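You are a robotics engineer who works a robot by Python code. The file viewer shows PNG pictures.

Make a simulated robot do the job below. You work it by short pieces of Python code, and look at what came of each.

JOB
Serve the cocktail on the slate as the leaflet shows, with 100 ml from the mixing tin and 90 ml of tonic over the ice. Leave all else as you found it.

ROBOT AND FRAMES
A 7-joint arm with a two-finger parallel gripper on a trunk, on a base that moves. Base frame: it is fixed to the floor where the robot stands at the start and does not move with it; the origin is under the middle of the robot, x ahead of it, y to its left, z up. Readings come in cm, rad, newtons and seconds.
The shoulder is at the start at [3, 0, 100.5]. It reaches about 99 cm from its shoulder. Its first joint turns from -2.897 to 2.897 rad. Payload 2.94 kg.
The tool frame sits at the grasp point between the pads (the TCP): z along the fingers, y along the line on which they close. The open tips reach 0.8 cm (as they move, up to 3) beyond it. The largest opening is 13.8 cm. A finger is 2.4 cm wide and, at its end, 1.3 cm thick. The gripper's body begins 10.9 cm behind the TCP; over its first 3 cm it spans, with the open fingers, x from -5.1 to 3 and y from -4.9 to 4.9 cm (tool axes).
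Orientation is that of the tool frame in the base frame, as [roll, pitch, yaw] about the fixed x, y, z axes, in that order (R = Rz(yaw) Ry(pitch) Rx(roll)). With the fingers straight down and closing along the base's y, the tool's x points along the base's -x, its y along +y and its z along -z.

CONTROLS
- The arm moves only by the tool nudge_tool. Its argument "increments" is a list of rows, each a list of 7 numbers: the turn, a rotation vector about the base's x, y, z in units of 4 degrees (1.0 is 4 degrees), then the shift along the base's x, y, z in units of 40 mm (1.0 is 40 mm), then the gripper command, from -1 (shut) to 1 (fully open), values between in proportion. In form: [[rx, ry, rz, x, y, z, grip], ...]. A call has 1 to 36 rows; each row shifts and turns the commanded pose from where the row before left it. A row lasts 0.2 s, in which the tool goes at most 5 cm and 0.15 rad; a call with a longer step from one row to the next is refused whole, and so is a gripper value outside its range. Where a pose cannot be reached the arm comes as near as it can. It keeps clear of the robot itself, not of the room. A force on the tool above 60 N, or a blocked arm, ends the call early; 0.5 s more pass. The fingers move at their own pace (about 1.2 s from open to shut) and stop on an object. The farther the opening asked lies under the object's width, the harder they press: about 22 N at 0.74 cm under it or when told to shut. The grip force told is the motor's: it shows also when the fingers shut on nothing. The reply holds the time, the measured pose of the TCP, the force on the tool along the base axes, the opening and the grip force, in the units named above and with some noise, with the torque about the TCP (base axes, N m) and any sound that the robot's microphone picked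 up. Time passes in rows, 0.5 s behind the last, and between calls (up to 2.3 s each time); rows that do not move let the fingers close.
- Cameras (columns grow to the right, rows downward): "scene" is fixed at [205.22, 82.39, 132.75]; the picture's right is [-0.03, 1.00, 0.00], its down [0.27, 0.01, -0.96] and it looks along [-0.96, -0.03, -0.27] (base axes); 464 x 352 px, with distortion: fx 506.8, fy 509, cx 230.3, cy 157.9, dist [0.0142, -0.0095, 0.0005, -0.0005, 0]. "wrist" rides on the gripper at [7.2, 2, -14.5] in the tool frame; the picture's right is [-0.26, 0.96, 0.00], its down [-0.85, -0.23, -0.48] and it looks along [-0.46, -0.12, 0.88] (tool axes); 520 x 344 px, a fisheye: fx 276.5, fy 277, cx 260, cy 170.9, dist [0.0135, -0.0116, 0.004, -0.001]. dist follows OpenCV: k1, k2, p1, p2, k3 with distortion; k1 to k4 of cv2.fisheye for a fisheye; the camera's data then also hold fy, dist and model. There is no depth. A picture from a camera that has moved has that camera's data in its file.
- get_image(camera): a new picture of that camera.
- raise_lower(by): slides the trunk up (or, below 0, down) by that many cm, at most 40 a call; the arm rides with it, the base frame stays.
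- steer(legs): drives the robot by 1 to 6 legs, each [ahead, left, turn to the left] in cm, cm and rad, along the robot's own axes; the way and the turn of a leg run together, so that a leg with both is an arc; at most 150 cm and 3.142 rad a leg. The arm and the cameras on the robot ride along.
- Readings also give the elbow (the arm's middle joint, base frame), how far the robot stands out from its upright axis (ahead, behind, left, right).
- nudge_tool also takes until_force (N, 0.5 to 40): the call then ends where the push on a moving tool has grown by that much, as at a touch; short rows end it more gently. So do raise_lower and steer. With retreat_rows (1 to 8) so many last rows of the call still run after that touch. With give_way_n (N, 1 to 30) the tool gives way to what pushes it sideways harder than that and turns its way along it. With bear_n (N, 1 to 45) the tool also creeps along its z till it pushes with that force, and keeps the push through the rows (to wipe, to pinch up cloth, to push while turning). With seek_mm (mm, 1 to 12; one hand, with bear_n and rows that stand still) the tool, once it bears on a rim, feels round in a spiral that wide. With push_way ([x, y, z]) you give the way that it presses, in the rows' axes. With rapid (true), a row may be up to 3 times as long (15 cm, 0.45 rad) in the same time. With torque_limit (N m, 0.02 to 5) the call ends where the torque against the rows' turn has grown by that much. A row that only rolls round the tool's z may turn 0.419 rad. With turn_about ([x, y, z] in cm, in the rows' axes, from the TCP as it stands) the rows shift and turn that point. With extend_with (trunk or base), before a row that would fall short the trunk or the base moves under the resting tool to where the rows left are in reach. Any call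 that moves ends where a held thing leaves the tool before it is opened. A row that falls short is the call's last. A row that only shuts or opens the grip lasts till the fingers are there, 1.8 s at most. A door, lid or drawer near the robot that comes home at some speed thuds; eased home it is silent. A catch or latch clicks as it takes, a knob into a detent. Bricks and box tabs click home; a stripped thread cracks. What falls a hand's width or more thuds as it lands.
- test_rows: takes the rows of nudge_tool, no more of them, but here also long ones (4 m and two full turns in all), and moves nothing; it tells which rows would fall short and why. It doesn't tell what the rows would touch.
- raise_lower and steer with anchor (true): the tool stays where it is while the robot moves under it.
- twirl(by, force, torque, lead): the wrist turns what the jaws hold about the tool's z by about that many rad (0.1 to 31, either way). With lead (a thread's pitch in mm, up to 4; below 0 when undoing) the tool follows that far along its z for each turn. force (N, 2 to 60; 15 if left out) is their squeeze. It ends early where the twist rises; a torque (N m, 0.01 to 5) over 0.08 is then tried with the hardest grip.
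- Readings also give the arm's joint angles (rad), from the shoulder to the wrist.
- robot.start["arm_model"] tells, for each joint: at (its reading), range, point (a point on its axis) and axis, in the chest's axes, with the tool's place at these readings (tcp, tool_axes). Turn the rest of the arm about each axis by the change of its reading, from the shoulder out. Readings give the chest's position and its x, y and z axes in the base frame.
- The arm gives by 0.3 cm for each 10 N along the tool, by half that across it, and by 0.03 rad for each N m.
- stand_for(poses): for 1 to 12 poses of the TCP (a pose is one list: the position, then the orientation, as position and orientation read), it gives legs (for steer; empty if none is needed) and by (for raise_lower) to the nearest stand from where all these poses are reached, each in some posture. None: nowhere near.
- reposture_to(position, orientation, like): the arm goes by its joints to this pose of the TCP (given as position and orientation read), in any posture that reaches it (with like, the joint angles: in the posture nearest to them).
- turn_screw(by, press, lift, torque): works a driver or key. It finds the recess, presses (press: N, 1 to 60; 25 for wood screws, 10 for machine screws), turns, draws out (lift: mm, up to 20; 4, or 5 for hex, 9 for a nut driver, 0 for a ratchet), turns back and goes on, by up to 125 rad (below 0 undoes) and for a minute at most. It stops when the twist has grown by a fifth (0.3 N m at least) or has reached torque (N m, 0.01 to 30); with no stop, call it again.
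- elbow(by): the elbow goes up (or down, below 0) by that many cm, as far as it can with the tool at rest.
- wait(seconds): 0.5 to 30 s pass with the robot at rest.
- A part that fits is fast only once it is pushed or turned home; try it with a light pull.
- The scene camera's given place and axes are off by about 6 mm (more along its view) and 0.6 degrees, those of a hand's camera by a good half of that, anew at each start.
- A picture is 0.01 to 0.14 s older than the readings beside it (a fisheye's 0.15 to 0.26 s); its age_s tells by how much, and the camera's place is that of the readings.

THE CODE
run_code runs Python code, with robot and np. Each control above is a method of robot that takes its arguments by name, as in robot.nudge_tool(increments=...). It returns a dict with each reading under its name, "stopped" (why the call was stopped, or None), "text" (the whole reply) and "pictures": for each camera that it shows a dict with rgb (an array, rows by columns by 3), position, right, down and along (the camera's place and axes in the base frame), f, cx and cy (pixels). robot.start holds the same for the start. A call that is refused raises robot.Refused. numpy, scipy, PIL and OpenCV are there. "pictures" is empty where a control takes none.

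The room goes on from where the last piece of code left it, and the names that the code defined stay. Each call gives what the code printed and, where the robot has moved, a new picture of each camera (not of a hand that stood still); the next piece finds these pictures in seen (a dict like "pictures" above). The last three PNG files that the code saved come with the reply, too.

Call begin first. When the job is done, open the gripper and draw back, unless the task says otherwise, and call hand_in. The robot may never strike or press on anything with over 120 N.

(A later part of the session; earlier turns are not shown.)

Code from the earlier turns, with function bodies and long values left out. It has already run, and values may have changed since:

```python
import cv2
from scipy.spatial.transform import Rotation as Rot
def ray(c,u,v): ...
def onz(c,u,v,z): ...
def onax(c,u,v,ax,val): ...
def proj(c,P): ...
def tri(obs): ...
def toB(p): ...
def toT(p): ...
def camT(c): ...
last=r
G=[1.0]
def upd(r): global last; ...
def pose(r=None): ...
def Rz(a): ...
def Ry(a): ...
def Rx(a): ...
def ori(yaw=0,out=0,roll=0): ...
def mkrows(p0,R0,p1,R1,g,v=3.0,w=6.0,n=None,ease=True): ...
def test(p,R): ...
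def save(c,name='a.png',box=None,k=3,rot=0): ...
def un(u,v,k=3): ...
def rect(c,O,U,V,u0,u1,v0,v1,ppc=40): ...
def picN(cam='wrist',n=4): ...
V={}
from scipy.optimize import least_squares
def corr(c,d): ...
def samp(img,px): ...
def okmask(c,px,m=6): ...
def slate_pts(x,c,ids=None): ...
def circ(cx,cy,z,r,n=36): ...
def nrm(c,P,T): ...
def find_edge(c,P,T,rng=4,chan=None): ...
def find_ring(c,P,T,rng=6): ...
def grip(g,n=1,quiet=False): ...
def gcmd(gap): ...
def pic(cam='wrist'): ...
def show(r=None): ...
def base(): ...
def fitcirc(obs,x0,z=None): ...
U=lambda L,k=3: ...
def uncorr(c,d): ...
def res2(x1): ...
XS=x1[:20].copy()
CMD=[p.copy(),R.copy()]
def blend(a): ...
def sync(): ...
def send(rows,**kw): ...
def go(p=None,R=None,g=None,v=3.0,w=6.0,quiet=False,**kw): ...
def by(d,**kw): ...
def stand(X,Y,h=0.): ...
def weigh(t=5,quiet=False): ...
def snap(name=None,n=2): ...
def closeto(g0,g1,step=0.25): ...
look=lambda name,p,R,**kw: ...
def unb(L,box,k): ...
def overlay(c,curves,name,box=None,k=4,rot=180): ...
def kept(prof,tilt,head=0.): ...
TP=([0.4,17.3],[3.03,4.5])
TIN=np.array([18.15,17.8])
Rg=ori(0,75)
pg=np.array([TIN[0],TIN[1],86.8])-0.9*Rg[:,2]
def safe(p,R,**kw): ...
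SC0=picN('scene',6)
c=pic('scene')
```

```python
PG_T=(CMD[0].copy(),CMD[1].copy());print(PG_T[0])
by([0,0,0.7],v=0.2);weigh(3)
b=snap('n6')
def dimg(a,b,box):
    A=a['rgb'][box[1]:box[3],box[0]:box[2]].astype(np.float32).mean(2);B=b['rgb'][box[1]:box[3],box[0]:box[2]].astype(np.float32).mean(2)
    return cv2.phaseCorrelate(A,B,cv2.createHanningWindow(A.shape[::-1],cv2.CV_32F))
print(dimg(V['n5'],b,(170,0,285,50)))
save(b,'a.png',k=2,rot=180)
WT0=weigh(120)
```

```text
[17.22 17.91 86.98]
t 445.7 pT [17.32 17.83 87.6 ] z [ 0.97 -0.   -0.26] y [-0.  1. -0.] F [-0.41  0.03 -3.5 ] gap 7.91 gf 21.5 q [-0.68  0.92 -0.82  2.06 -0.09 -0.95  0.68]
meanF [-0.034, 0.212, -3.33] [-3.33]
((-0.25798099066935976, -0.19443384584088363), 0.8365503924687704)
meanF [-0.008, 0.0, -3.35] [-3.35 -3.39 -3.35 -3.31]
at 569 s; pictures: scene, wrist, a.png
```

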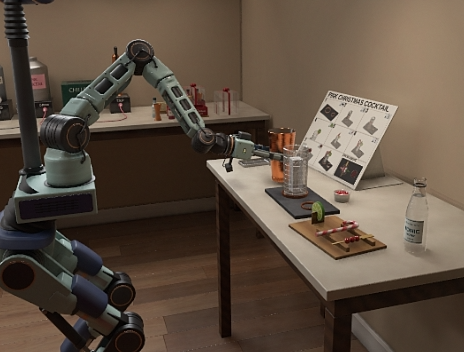

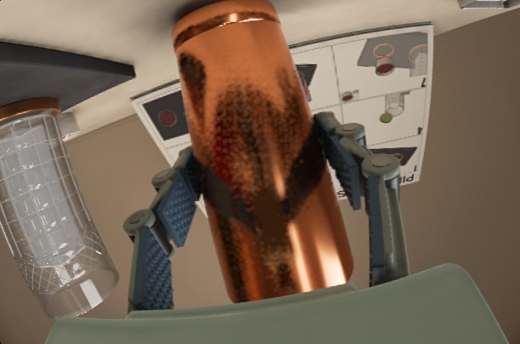

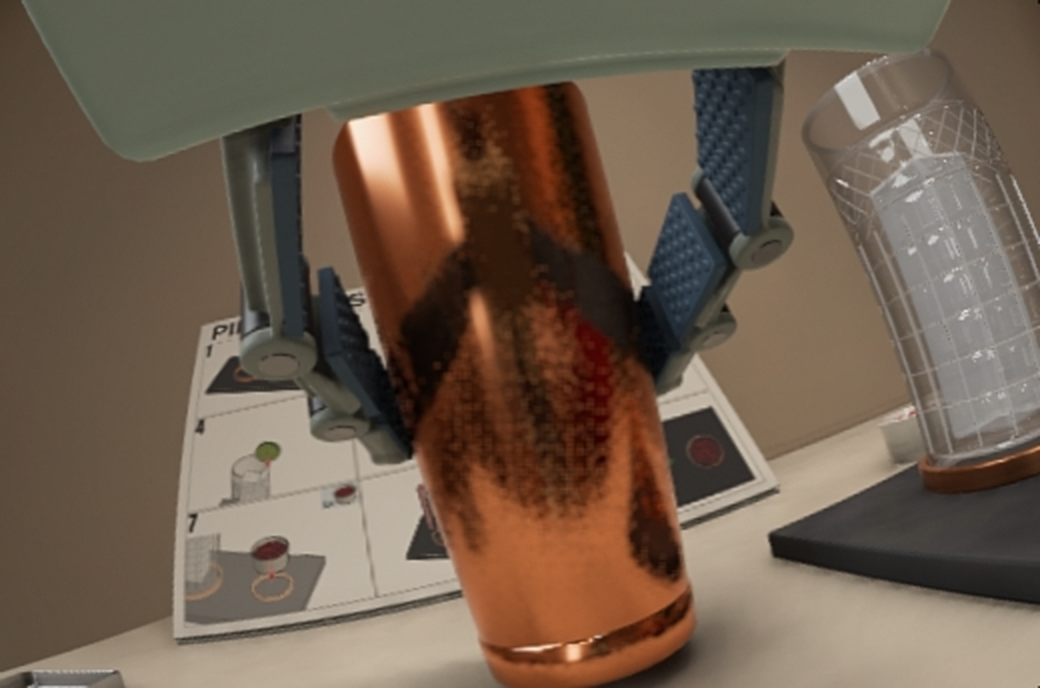

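```python
OFF=np.array([0.93,-4.55,8.32]);RG=PG_T[1].copy();RG=Rg.copy()
GL=np.array([15.95,0.68])
ST={'th':0.,'lip':None,'ax':np.array([1.,0,0])}
def ppose(th,lip):
    Q=Rot.from_rotvec(np.radians(th)*ST['ax']).as_matrix()
    return np.array(lip,float)-Q@OFF,Q@RG
def prows(seq):
    p0,R0=CMD[0].copy(),CMD[1].copy();rows=[]
    for th,lip in seq:
        p,R=ppose(th,lip);rows+=mkrows(p0,R0,p,R,G[0],n=1);p0,R0=p,R
    return rows
def tilt(th,lip=None,w=2.0,v=1.0,hold=0,dry=False,quiet=False):
    "w deg per row, v cm per row"
    l0=ST['lip'];lip=l0 if lip is None else np.array(lip,float);t0=ST['th']
    n=max(2,int(np.ceil(max(abs(th-t0)/w,np.linalg.norm(lip-l0)/v))))
    ks=np.linspace(0,1,n+1)[1:]
    if n>=6: ks=0.5*ks+0.5*(1-np.cos(np.pi*ks))/2
    rows=prows([(t0+(th-t0)*k,l0+(lip-l0)*k) for k in ks])+[[0]*6+[G[0]]]*hold
    if dry: return robot.test_rows(increments=[[float(x) for x in q] for q in rows[:36]])['text']
    r=send(rows);ST['th']=th;ST['lip']=lip
    if not quiet: show(r);print('   tilt read',tiltnow())
    if r['stopped'] or 'out of reach' in r['text']: raise RuntimeError('ended early')
    return r
def tiltnow():
    p,R=pose();Q=R@RG.T;return round(float(np.degrees(np.arccos(Q[2,2]))),2),p+Q@OFF
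seq=[(0,[17,11,100]),(20,[16,9,99]),(40,[16,6,98]),(60,[16,2.4,97]),(70,[16,2.4,95.6]),(82,[16,2.4,95.5])]
print(robot.test_rows(increments=[[float(x) for x in q] for q in prows(seq)])['text'])
ST['lip']=CMD[0]+OFF
tilt(0,[17.5,12.5,102],v=0.8)
tilt(35,[15.95,7,99.5],w=1.5,v=0.6)
tilt(60,[15.95,2.4,97],w=1.0,v=0.4)
save(snap('p1'),'a.png',k=3,rot=0)
c=pic('scene');save(c,'c.png',box=(220,80,360,210),k=7)
```

```text
every row is in reach
t 571.4 pT [16.75 16.99 93.58] z [ 0.97 -0.   -0.26] y [0.01 1.   0.  ] F [-0.47  0.48 -3.5 ] gap 7.91 gf 21.9 q [-0.71  0.76 -0.89  2.1  -0.2  -0.85  0.68]
   tilt read (0.2, array([ 17.65,  12.41, 101.88]))
t 577.3 pT [15.08 15.37 95.33] z [ 0.97  0.15 -0.21] y [0.   0.82 0.58] F [ 0.22 -0.6  -2.7 ] gap 7.91 gf 21.9 q [-0.42  0.63 -0.68  2.13 -0.43 -1.03  1.19]
   tilt read (35.13, array([16.01,  6.86, 99.51]))
t 582.8 pT [15.12 11.8  96.96] z [ 0.96  0.23 -0.13] y [-0.    0.5   0.87] F [-0.13  0.25 -3.2 ] gap 7.91 gf 21.5 q [-0.19  0.63 -0.58  2.09 -0.59 -1.18  1.62]
   tilt read (60.11, array([16.09,  2.32, 97.16]))
at 583 s; pictures: scene, wrist, a.png, c.png
```

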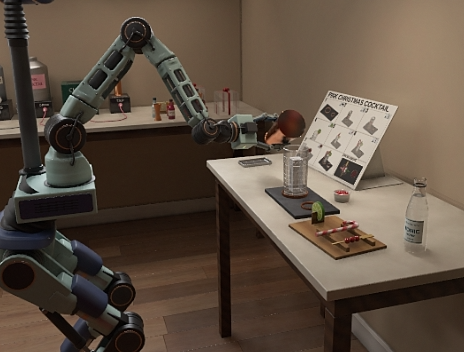

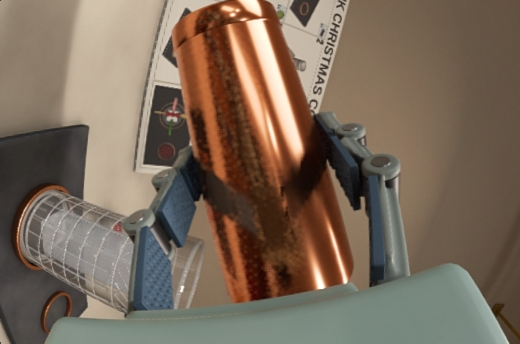

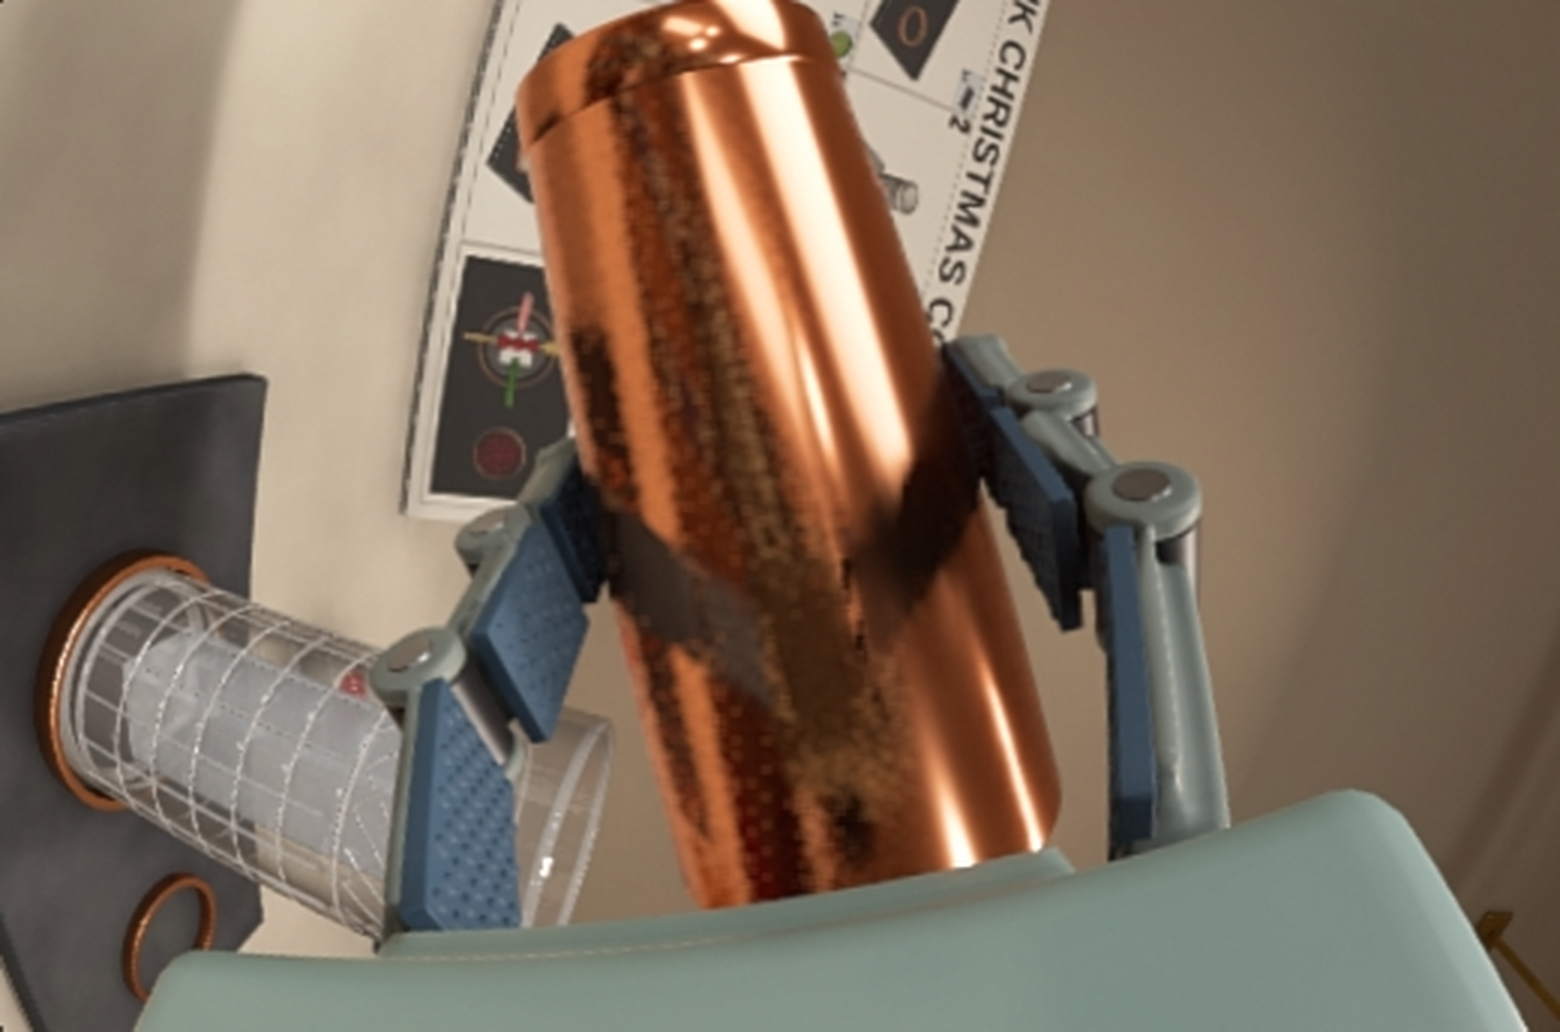

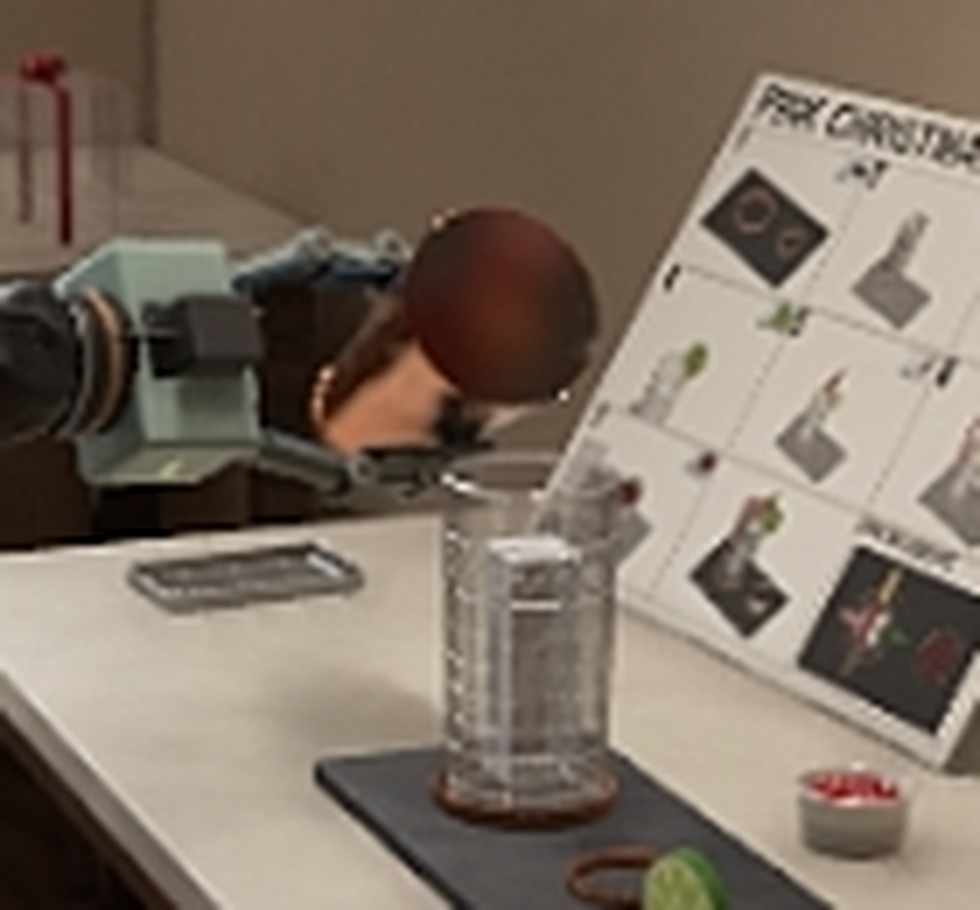

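```python
S=camT(robot.start['pictures']['scene'])
# scene calibration from slate, rings, leaflet-free data
x=XS.copy();ds=np.zeros(6)
for rng in(6,3,2):
    c=corr(S,ds)
    P,T=slate_pts(x,c);q,n,ok,w=find_edge(c,P,T,rng=rng);ok&=w>15
    extra=[([18.13,17.8,95.3],(280.7,132.0)),([28.3,-42.1,95.8],(420.3,179.3)),([29.02,-32.6,92.9],(398.2,178.3)),([17.17,41,88.65],(254.5,136.3))]
    def rs(d):
        c=corr(S,d)
        return np.concatenate([((proj(c,P)-q)*n).sum(1)[ok]/0.4]+[(proj(c,a)[0]-b)/0.6 for a,b in extra]+[d[:3]/0.7,d[3:]/0.6])
    o=least_squares(rs,ds,loss='soft_l1');ds=o.x;print(ds,np.median(np.abs(o.fun)),o.fun[-14:-6])
DS=ds;SC0=corr(SC0,DS)
def tincurves():
    p,R=pose();Q=R@RG.T
    return [p+(circ(0.93,0,z,r,48)[0])@Q.T for z,r in((8.32,4.6),(-8.9,3.2))]
gc=[circ(*GL,93.9,3.75,48)[0]]
c=picN('scene',4);overlay(c,tincurves()+gc,'a.png',box=(250,95,330,205),k=9,rot=0)
overlay(V['p1'],tincurves()+gc,'b.png',k=2.5,rot=0)
WT60=weigh(60)
```

```text
[-0.42  0.08  0.26  0.37  0.29  0.6 ] 0.1891965455390815 [-0.2  -1.38 -0.21 -1.14 -1.26  0.04 -0.05 -0.61]
[-0.51  0.04  0.17  0.36  0.31  0.62] 0.1754292010562334 [-0.13 -1.22 -0.15 -1.05 -1.19  0.13 -0.   -0.46]
[-0.53  0.04  0.15  0.36  0.32  0.61] 0.22517570172141138 [-0.11 -1.22 -0.14 -1.02 -1.18  0.16  0.   -0.47]
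meanF [-0.021, 0.002, -3.355] [-3.35 -3.36]
at 643 s; pictures: scene, wrist, a.png, b.png
```

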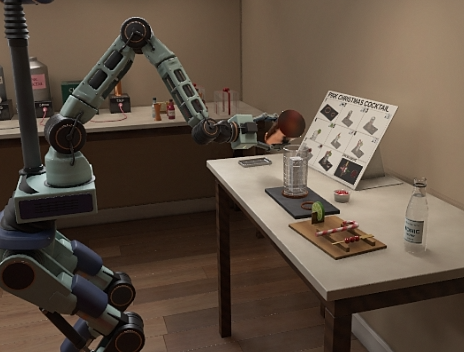

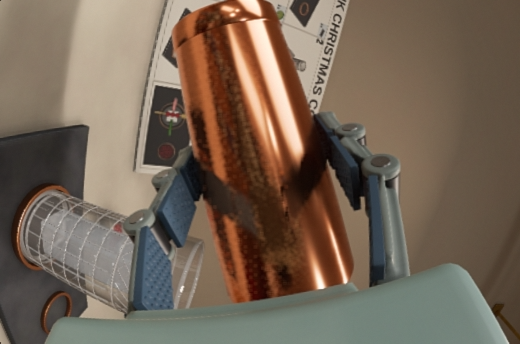

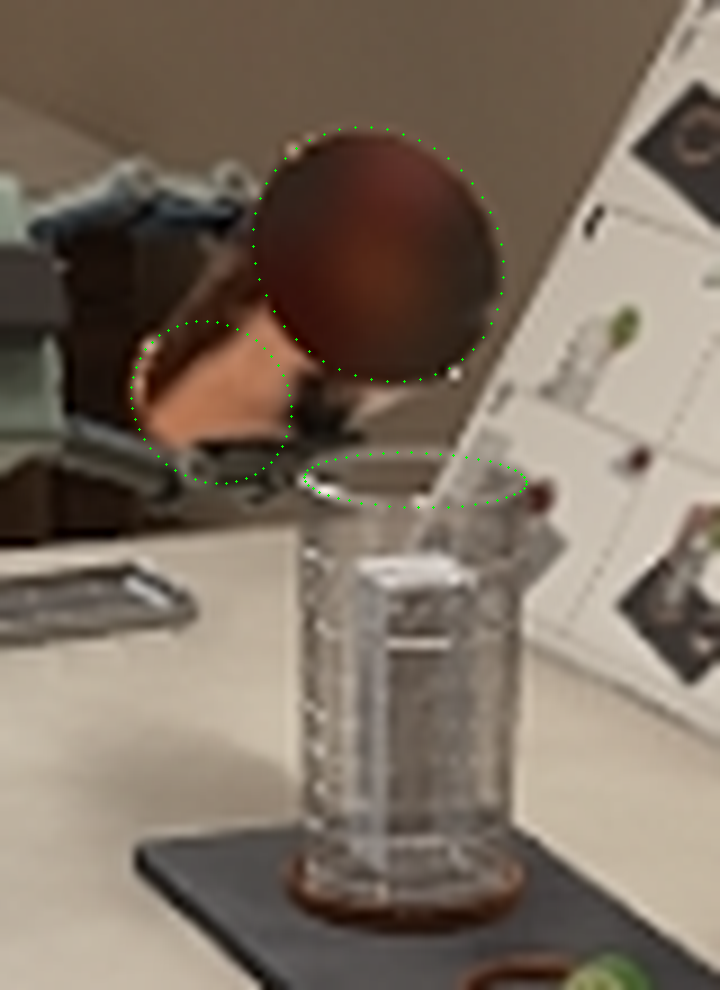

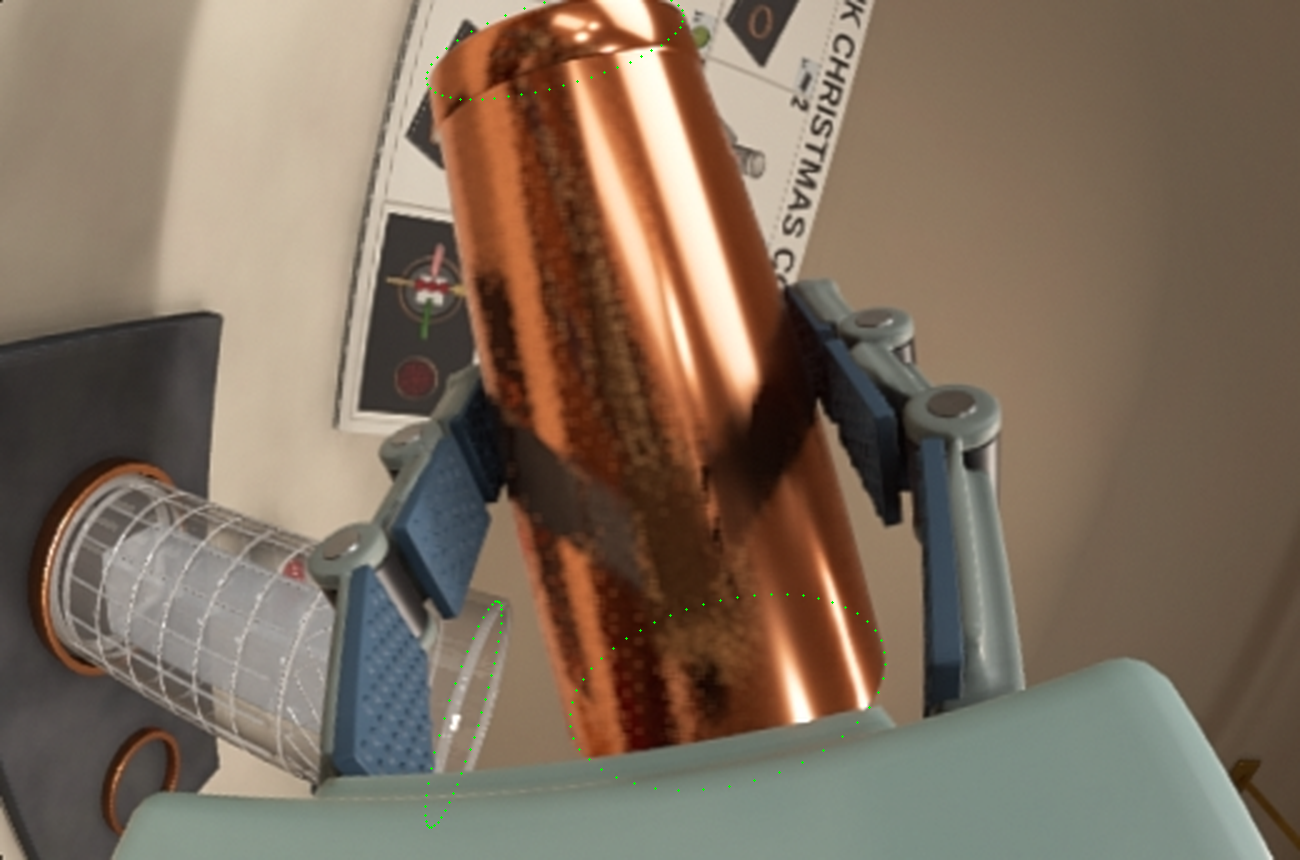

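```python
LIP=np.array([15.95,2.1,95.7])
tilt(68,LIP+[0,0,0.3],w=1.0,v=0.3)
weigh(5)
tilt(76,LIP,w=0.8,v=0.3)
a=pic('scene');b=pic('wrist')
upd(robot.wait(seconds=2.5));print(tiltnow())
a2=pic('scene')
tilt(67,LIP+[0,0,0.3],w=1.5)
W1_=weigh(60);print('poured g',(3.352+W1_[2])/9.81*1000)
save(a,'a.png',box=(250,95,330,205),k=9);save(b,'b.png',box=(0,130,280,344),k=4,rot=90)
save(snap('p2'),'c.png',box=(0,130,280,344),k=4,rot=90)
```

```text
t 645.0 pT [15.17 11.57 97.16] z [ 0.97  0.24 -0.1 ] y [-0.    0.38  0.93] F [-1.99  0.04 -2.7 ] gap 7.91 gf 21.2 q [-0.14  0.64 -0.54  2.08 -0.59 -1.23  1.73]
   tilt read (67.86, array([16.14,  2.15, 96.08]))
meanF [0.086, 0.034, -3.42] [-3.42]
t 652.3 pT [15.22 11.34 98.12] z [ 0.97  0.25 -0.06] y [0.   0.24 0.97] F [-0.06 -0.19 -2.7 ] gap 7.91 gf 22.0 q [-0.12  0.64 -0.52  2.08 -0.59 -1.25  1.85]
   tilt read (76.07, array([16.12,  2.17, 95.71]))
(75.96, array([16.11,  2.14, 95.71]))
t 656.8 pT [14.95 11.58 96.8 ] z [ 0.97  0.23 -0.11] y [0.01 0.39 0.92] F [-0.25  0.19 -3.1 ] gap 7.91 gf 21.9 q [-0.15  0.64 -0.55  2.09 -0.59 -1.22  1.72]
   tilt read (67.15, array([15.84,  2.14, 95.83]))
meanF [0.038, 0.019, -3.15] [-3.14 -3.16]
poured g 20.59123343527008
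at 717 s; pictures: scene, wrist, a.png, b.png, c.png
```

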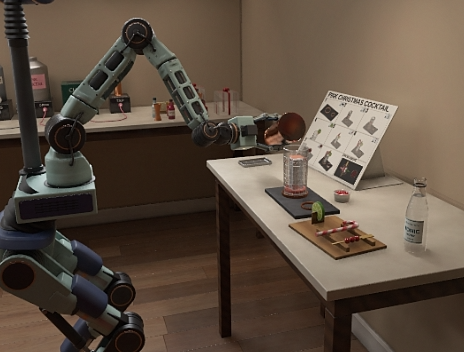

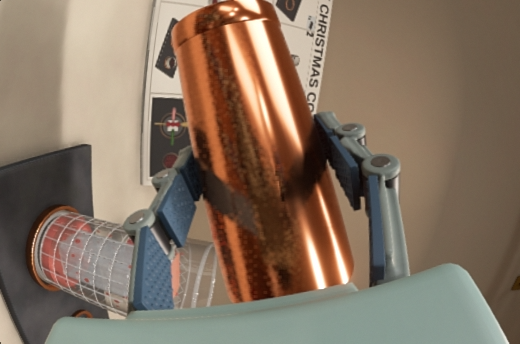

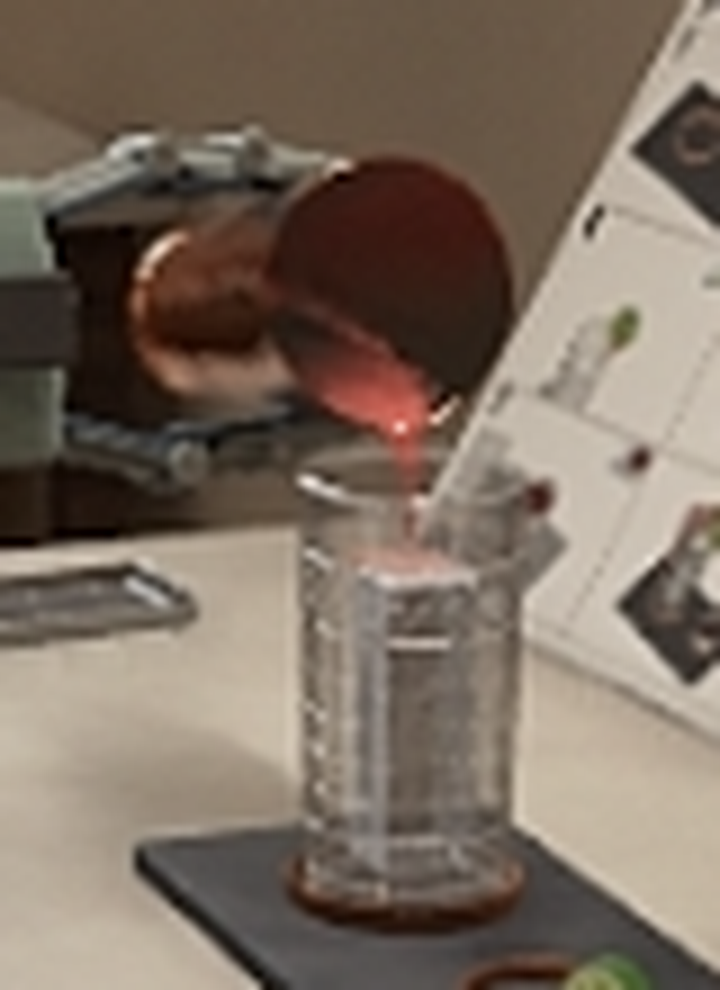

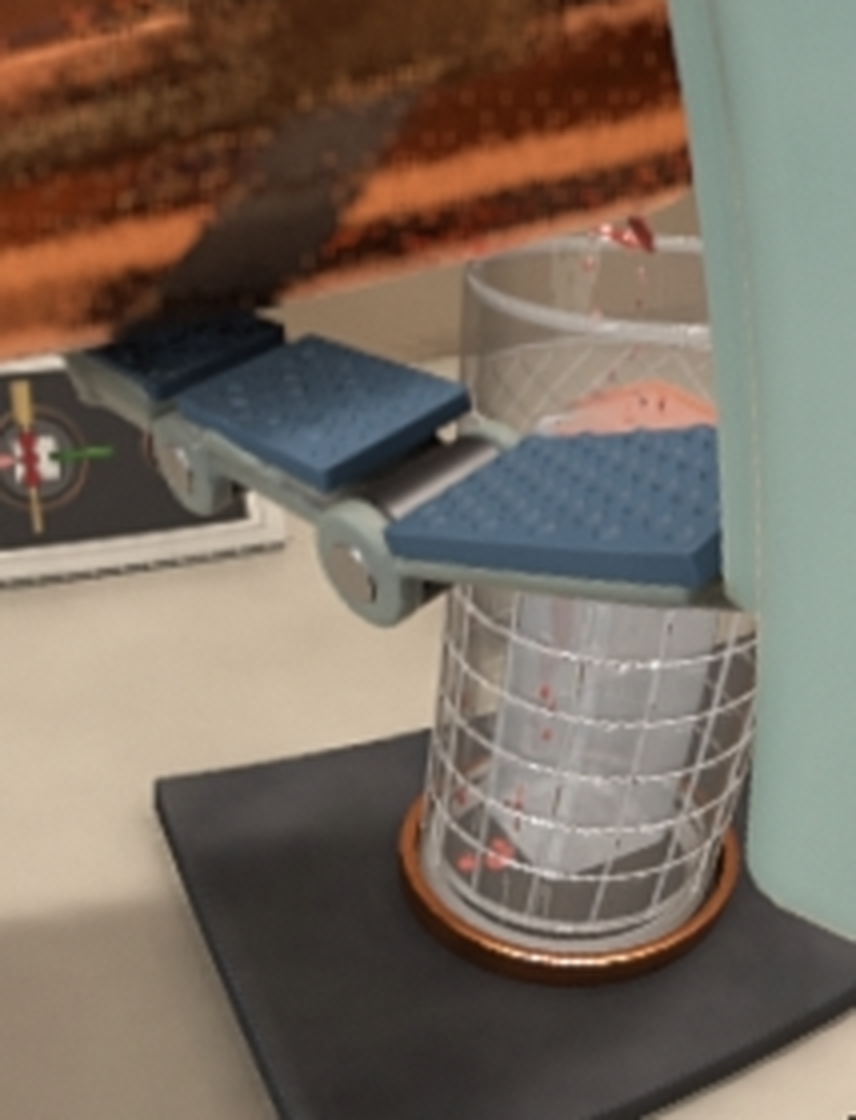

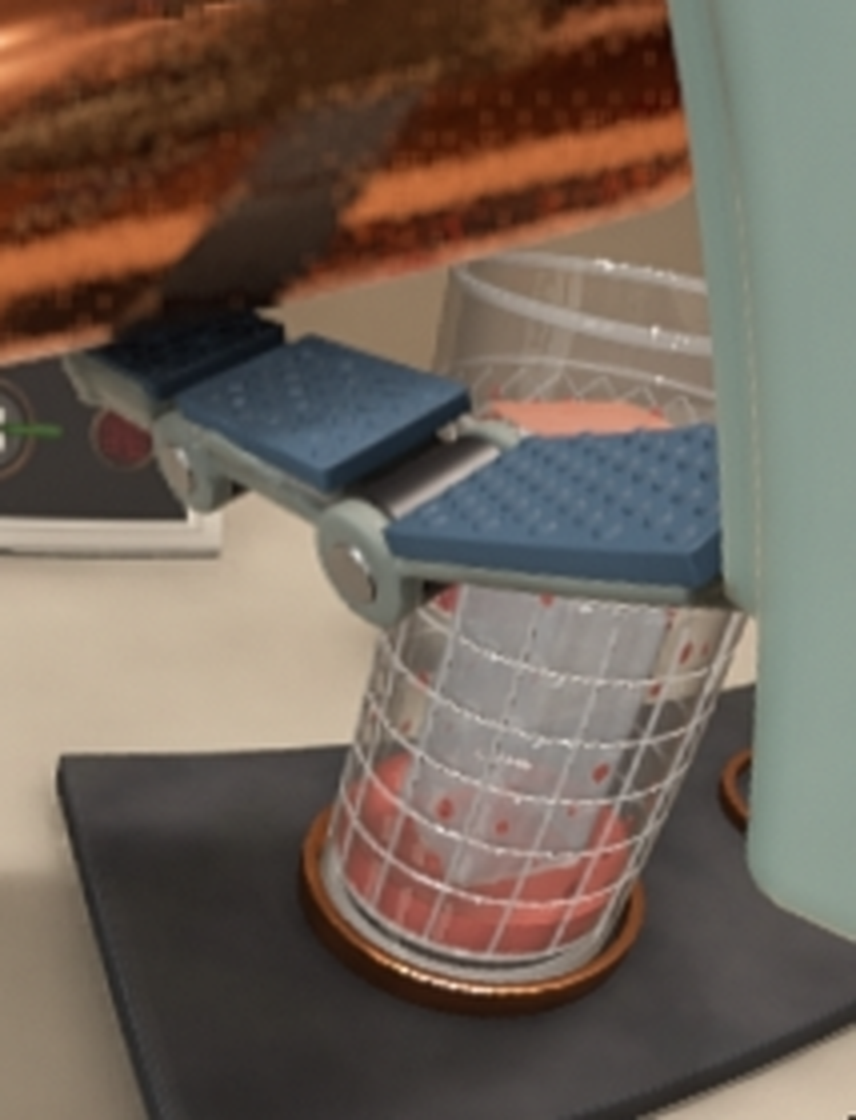

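```python
for h in(.15,.25,.35): print(h,[(t,round(kept(TP,76,h)-kept(TP,t,h)+20.6)) for t in (78,79,79.3,80,81,81.5,82)])
LIP=np.array([15.95,2.2,95.4])
def pour(th0,th1,back,hold=3.0,w=0.4):
    tilt(th0,LIP,w=1.0,v=0.3,quiet=True)
    tilt(th1,LIP,w=w,v=0.3,quiet=True)
    a=pic('scene');b=pic('wrist')
    upd(robot.wait(seconds=hold));print('held at',tiltnow())
    a2=pic('scene')
    tilt(back,LIP+[0,0,0.3],w=1.5,quiet=True)
    return a,b,a2
a,b,a2=pour(75,79.3,70,hold=2.5)
W2_=weigh(90);print('poured g',(3.352+W2_[2])/9.81*1000)
save(a,'a.png',box=(250,95,330,205),k=9);save(a2,'b.png',box=(250,95,330,205),k=9)
save(snap('p3'),'c.png',box=(0,100,280,344),k=4,rot=90)
```

```text
0.15 [(78, 51), (79, 66), (79.3, 70), (80, 79), (81, 92), (81.5, 98), (82, 103)]
0.25 [(78, 52), (79, 67), (79.3, 71), (80, 81), (81, 94), (81.5, 100), (82, 106)]
0.35 [(78, 53), (79, 68), (79.3, 72), (80, 82), (81, 96), (81.5, 102), (82, 109)]
held at (79.17, array([16.07,  2.05, 95.45]))
meanF [-0.007, -0.001, -2.67] [-2.67 -2.69 -2.65]
poured g 69.5208970438328
at 817 s; pictures: scene, wrist, a.png, b.png, c.png
```

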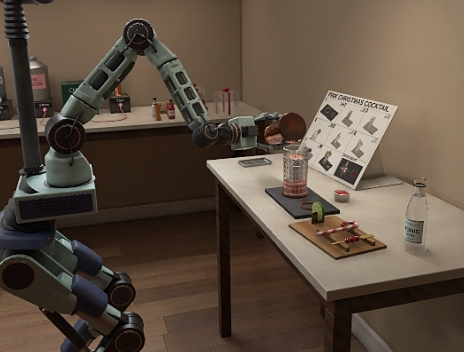

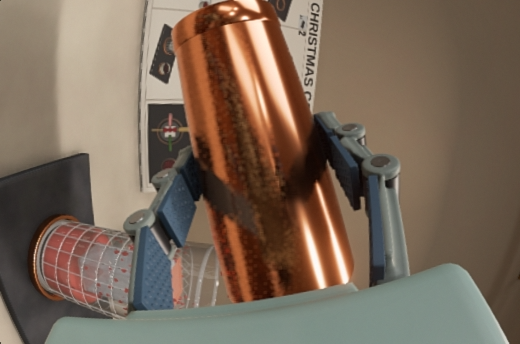

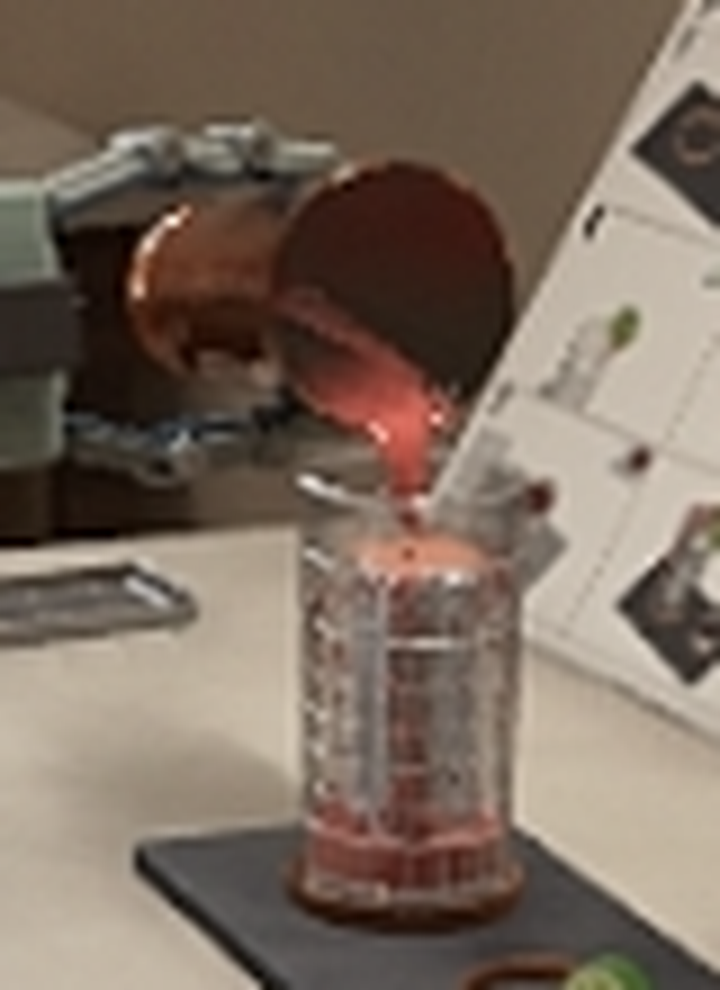

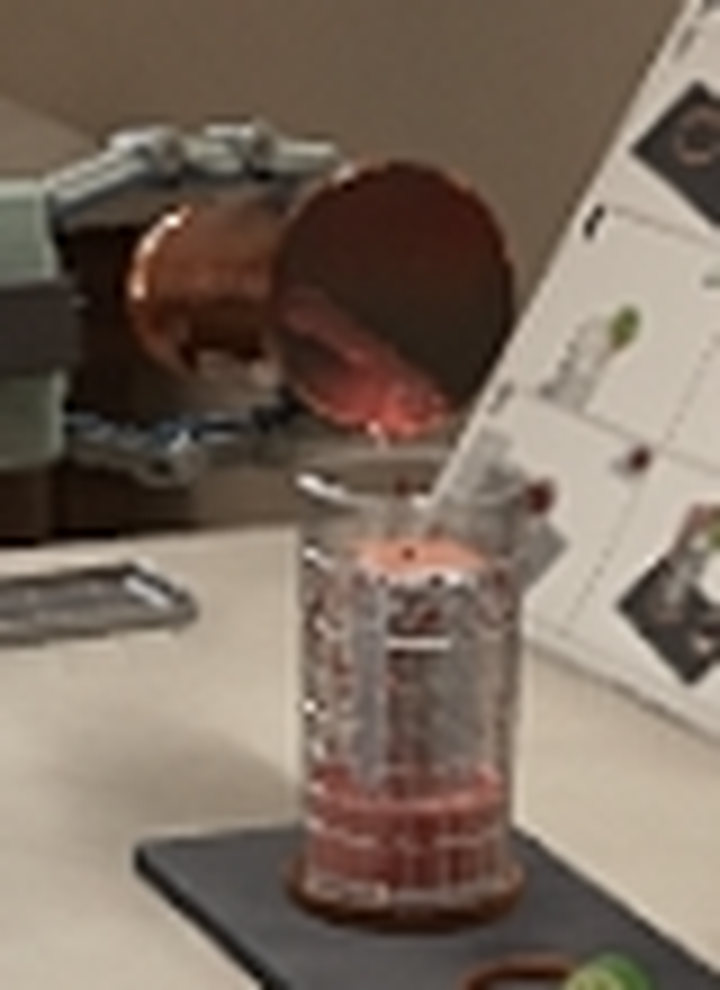

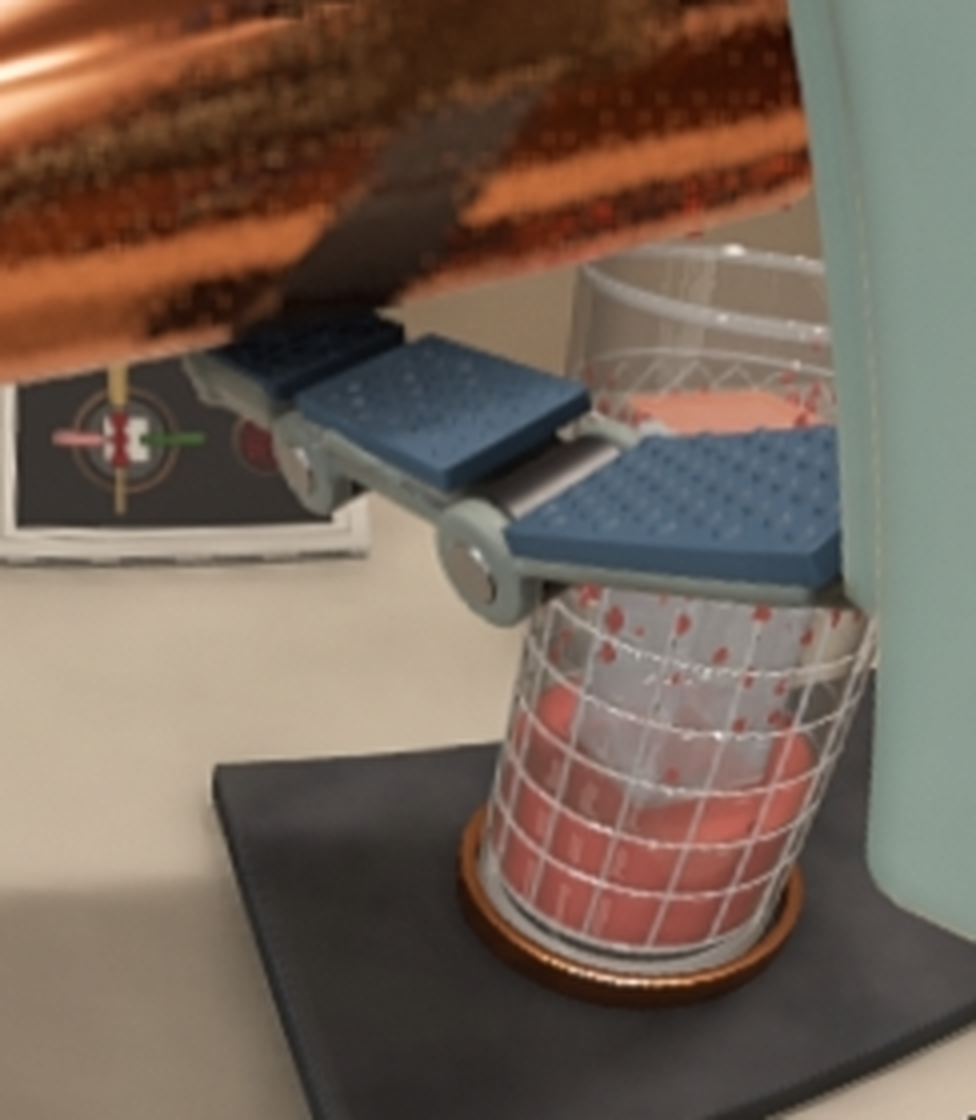

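```python
a,b,a2=pour(78.3,81.45,72,hold=2.5)
W3_=weigh(120);print('poured g',(3.352+W3_[2])/9.81*1000)
save(a,'a.png',box=(250,95,330,205),k=9)
save(snap('p4'),'c.png',box=(0,100,280,344),k=4,rot=90)
```

```text
held at (81.17, array([15.94,  2.15, 95.6 ]))
meanF [0.009, -0.003, -2.398] [-2.42 -2.37 -2.4  -2.4 ]
poured g 97.29867482161059
at 947 s; pictures: scene, wrist, a.png, c.png
```

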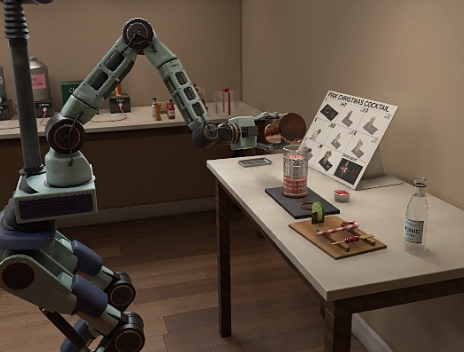

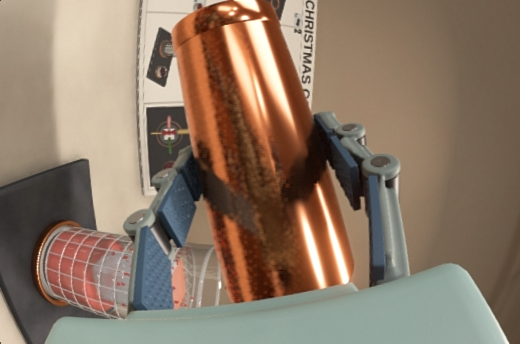

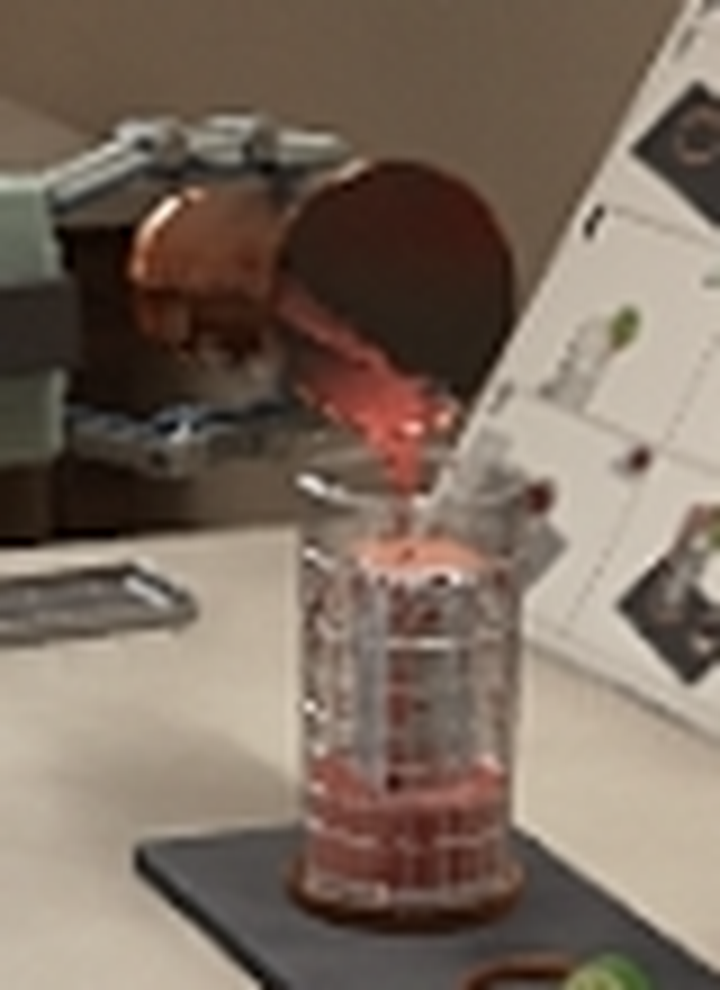

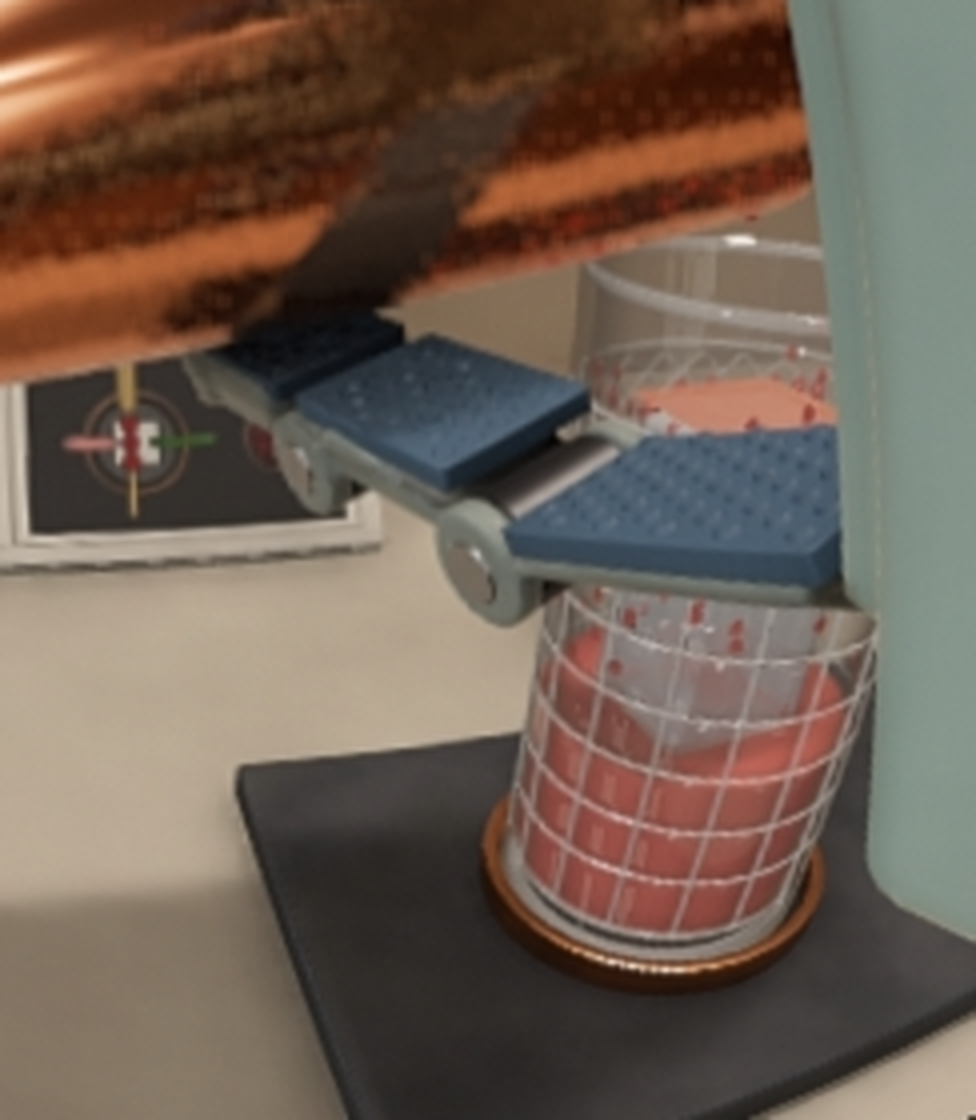

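```python
a,b,a2=pour(80.4,81.65,72,hold=2.5,w=0.25)
W4_=weigh(150);print('poured g',(3.352+W4_[2])/9.81*1000)
save(a,'a.png',box=(250,95,330,205),k=9)
```

```text
held at (81.82, array([16.09,  2.24, 95.24]))
meanF [-0.001, -0.004, -2.36] [-2.36 -2.33 -2.37 -2.39 -2.35]
poured g 101.12130479102956
at 1105 s; pictures: scene, wrist, a.png
```

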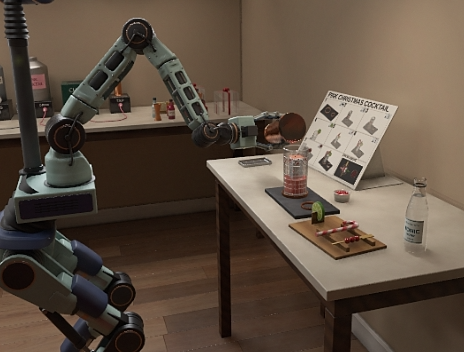

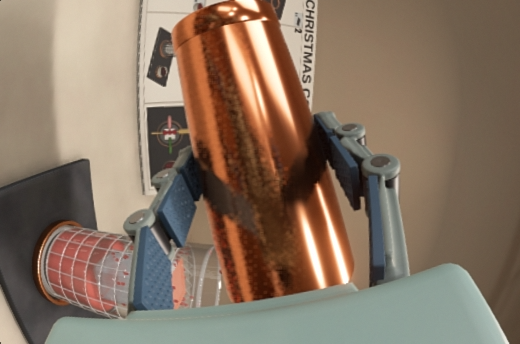

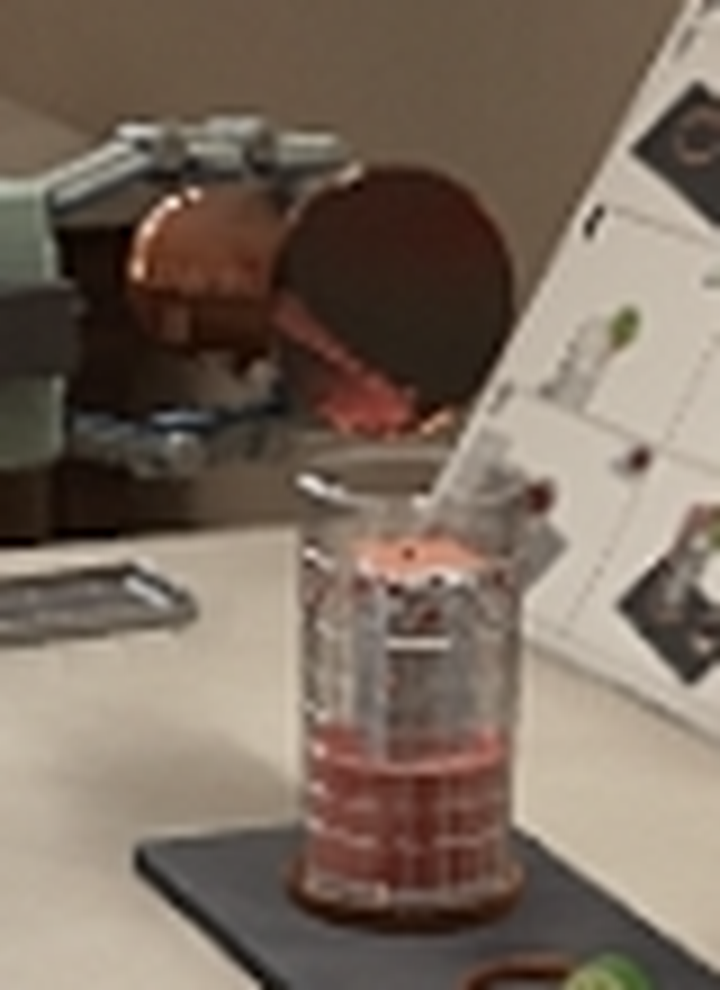

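```python
tilt(55,[15.95,2.6,97.3],w=1.5,v=0.4)
weigh(2)
tilt(30,[15.95,7,99.8],w=1.5,v=0.6)
tilt(0,[17.8,12.8,101],w=2,v=0.6)
go(PG_T[0]+[0,-0.05,0.8],Rg,v=0.8)
by([0,0,-1.3],v=0.1,until_force=2.2);by([0,0,-0.05]);weigh(2)
grip(gcmd(8.8));grip(gcmd(11.5))
go(pg-12*Rg[:,2],Rg,v=1.5)
grip(1.0)
save(snap('n7'),'a.png',rot=180)
```

```text
t 1107.9 pT [15.02 11.98 96.37] z [ 0.97  0.21 -0.15] y [0.   0.57 0.82] F [ 0.38 -0.76 -3.1 ] gap 7.91 gf 22.1 q [-0.23  0.64 -0.61  2.1  -0.57 -1.16  1.55]
   tilt read (55.2, array([15.97,  2.55, 97.38]))
meanF [0.164, -0.203, -2.3] [-2.3]
t 1114.0 pT [15.06 15.03 94.68] z [ 0.97  0.13 -0.22] y [-0.    0.87  0.5 ] F [ 0.54  0.66 -1.9 ] gap 7.91 gf 21.9 q [-0.46  0.65 -0.72  2.14 -0.41 -1.02  1.12]
   tilt read (29.94, array([15.96,  6.93, 99.62]))
t 1117.2 pT [16.75 17.45 92.75] z [ 0.97 -0.   -0.26] y [0.   1.   0.01] F [-0.51 -0.57 -2.4 ] gap 7.91 gf 22.0 q [-0.71  0.78 -0.88  2.09 -0.17 -0.87  0.68]
   tilt read (0.32, array([ 17.66,  12.85, 101.05]))
t 1119.4 pT [17.15 18.03 87.83] z [ 0.97 -0.   -0.26] y [ 0.  1. -0.] F [ 0.32 -0.32 -3.3 ] gap 7.91 gf 22.4 q [-0.68  0.92 -0.82  2.06 -0.08 -0.94  0.67]
t 1122.2 pT [17.29 18.06 87.02] z [ 0.97 -0.   -0.26] y [ 0.  1. -0.] F [ 0.53 -0.92  0.1 ] gap 7.91 gf 22.3 q [-0.68  0.94 -0.81  2.06 -0.07 -0.96  0.67]
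   >> stopped in row 11: the force on the tool changed by as much as was asked; the commanded pose now lies on the row's line, as far along as the tool got
t 1122.5 pT [17.29 18.06 87.02] z [ 0.97 -0.   -0.26] y [ 0.  1. -0.] F [-0.38 -0.5   0.5 ] gap 7.91 gf 21.4 q [-0.68  0.94 -0.81  2.06 -0.07 -0.96  0.67]
meanF [-0.029, -1.056, 0.3] [0.3]
t 1125.7 pT [17.15 17.94 87.03] z [ 0.97 -0.   -0.26] y [ 0.  1. -0.] F [ 0.32 -0.32  0.5 ] gap 8.88 gf 0.1 q [-0.68  0.94 -0.81  2.06 -0.07 -0.96  0.67]
   >> mean force: [0.03, 0.33, 0.15]
t 1126.5 pT [17.15 17.93 87.04] z [ 0.97 -0.   -0.26] y [ 0.  1. -0.] F [-0.44 -0.06 -0.3 ] gap 11.51 gf 0.1 q [-0.68  0.94 -0.81  2.06 -0.07 -0.96  0.67]
   >> mean force: [-0.35, -0.32, -0.45]
t 1128.8 pT [ 5.64 17.78 90.16] z [ 0.97  0.   -0.26] y [-0.  1.  0.] F [-1.01 -0.19 -0.1 ] gap 11.51 gf 0.0 q [-0.81  0.73 -0.9   2.45 -0.09 -1.13  0.59]
t 1129.6 pT [ 5.66 17.78 90.16] z [ 0.97  0.   -0.26] y [-0.  1.  0.] F [0.16 0.47 0.6 ] gap 13.82 gf 0.1 q [-0.81  0.73 -0.9   2.45 -0.1  -1.13  0.59]
   >> mean force: [-0.32, 0.04, -0.33]
at 1130 s; pictures: scene, wrist, a.png
```

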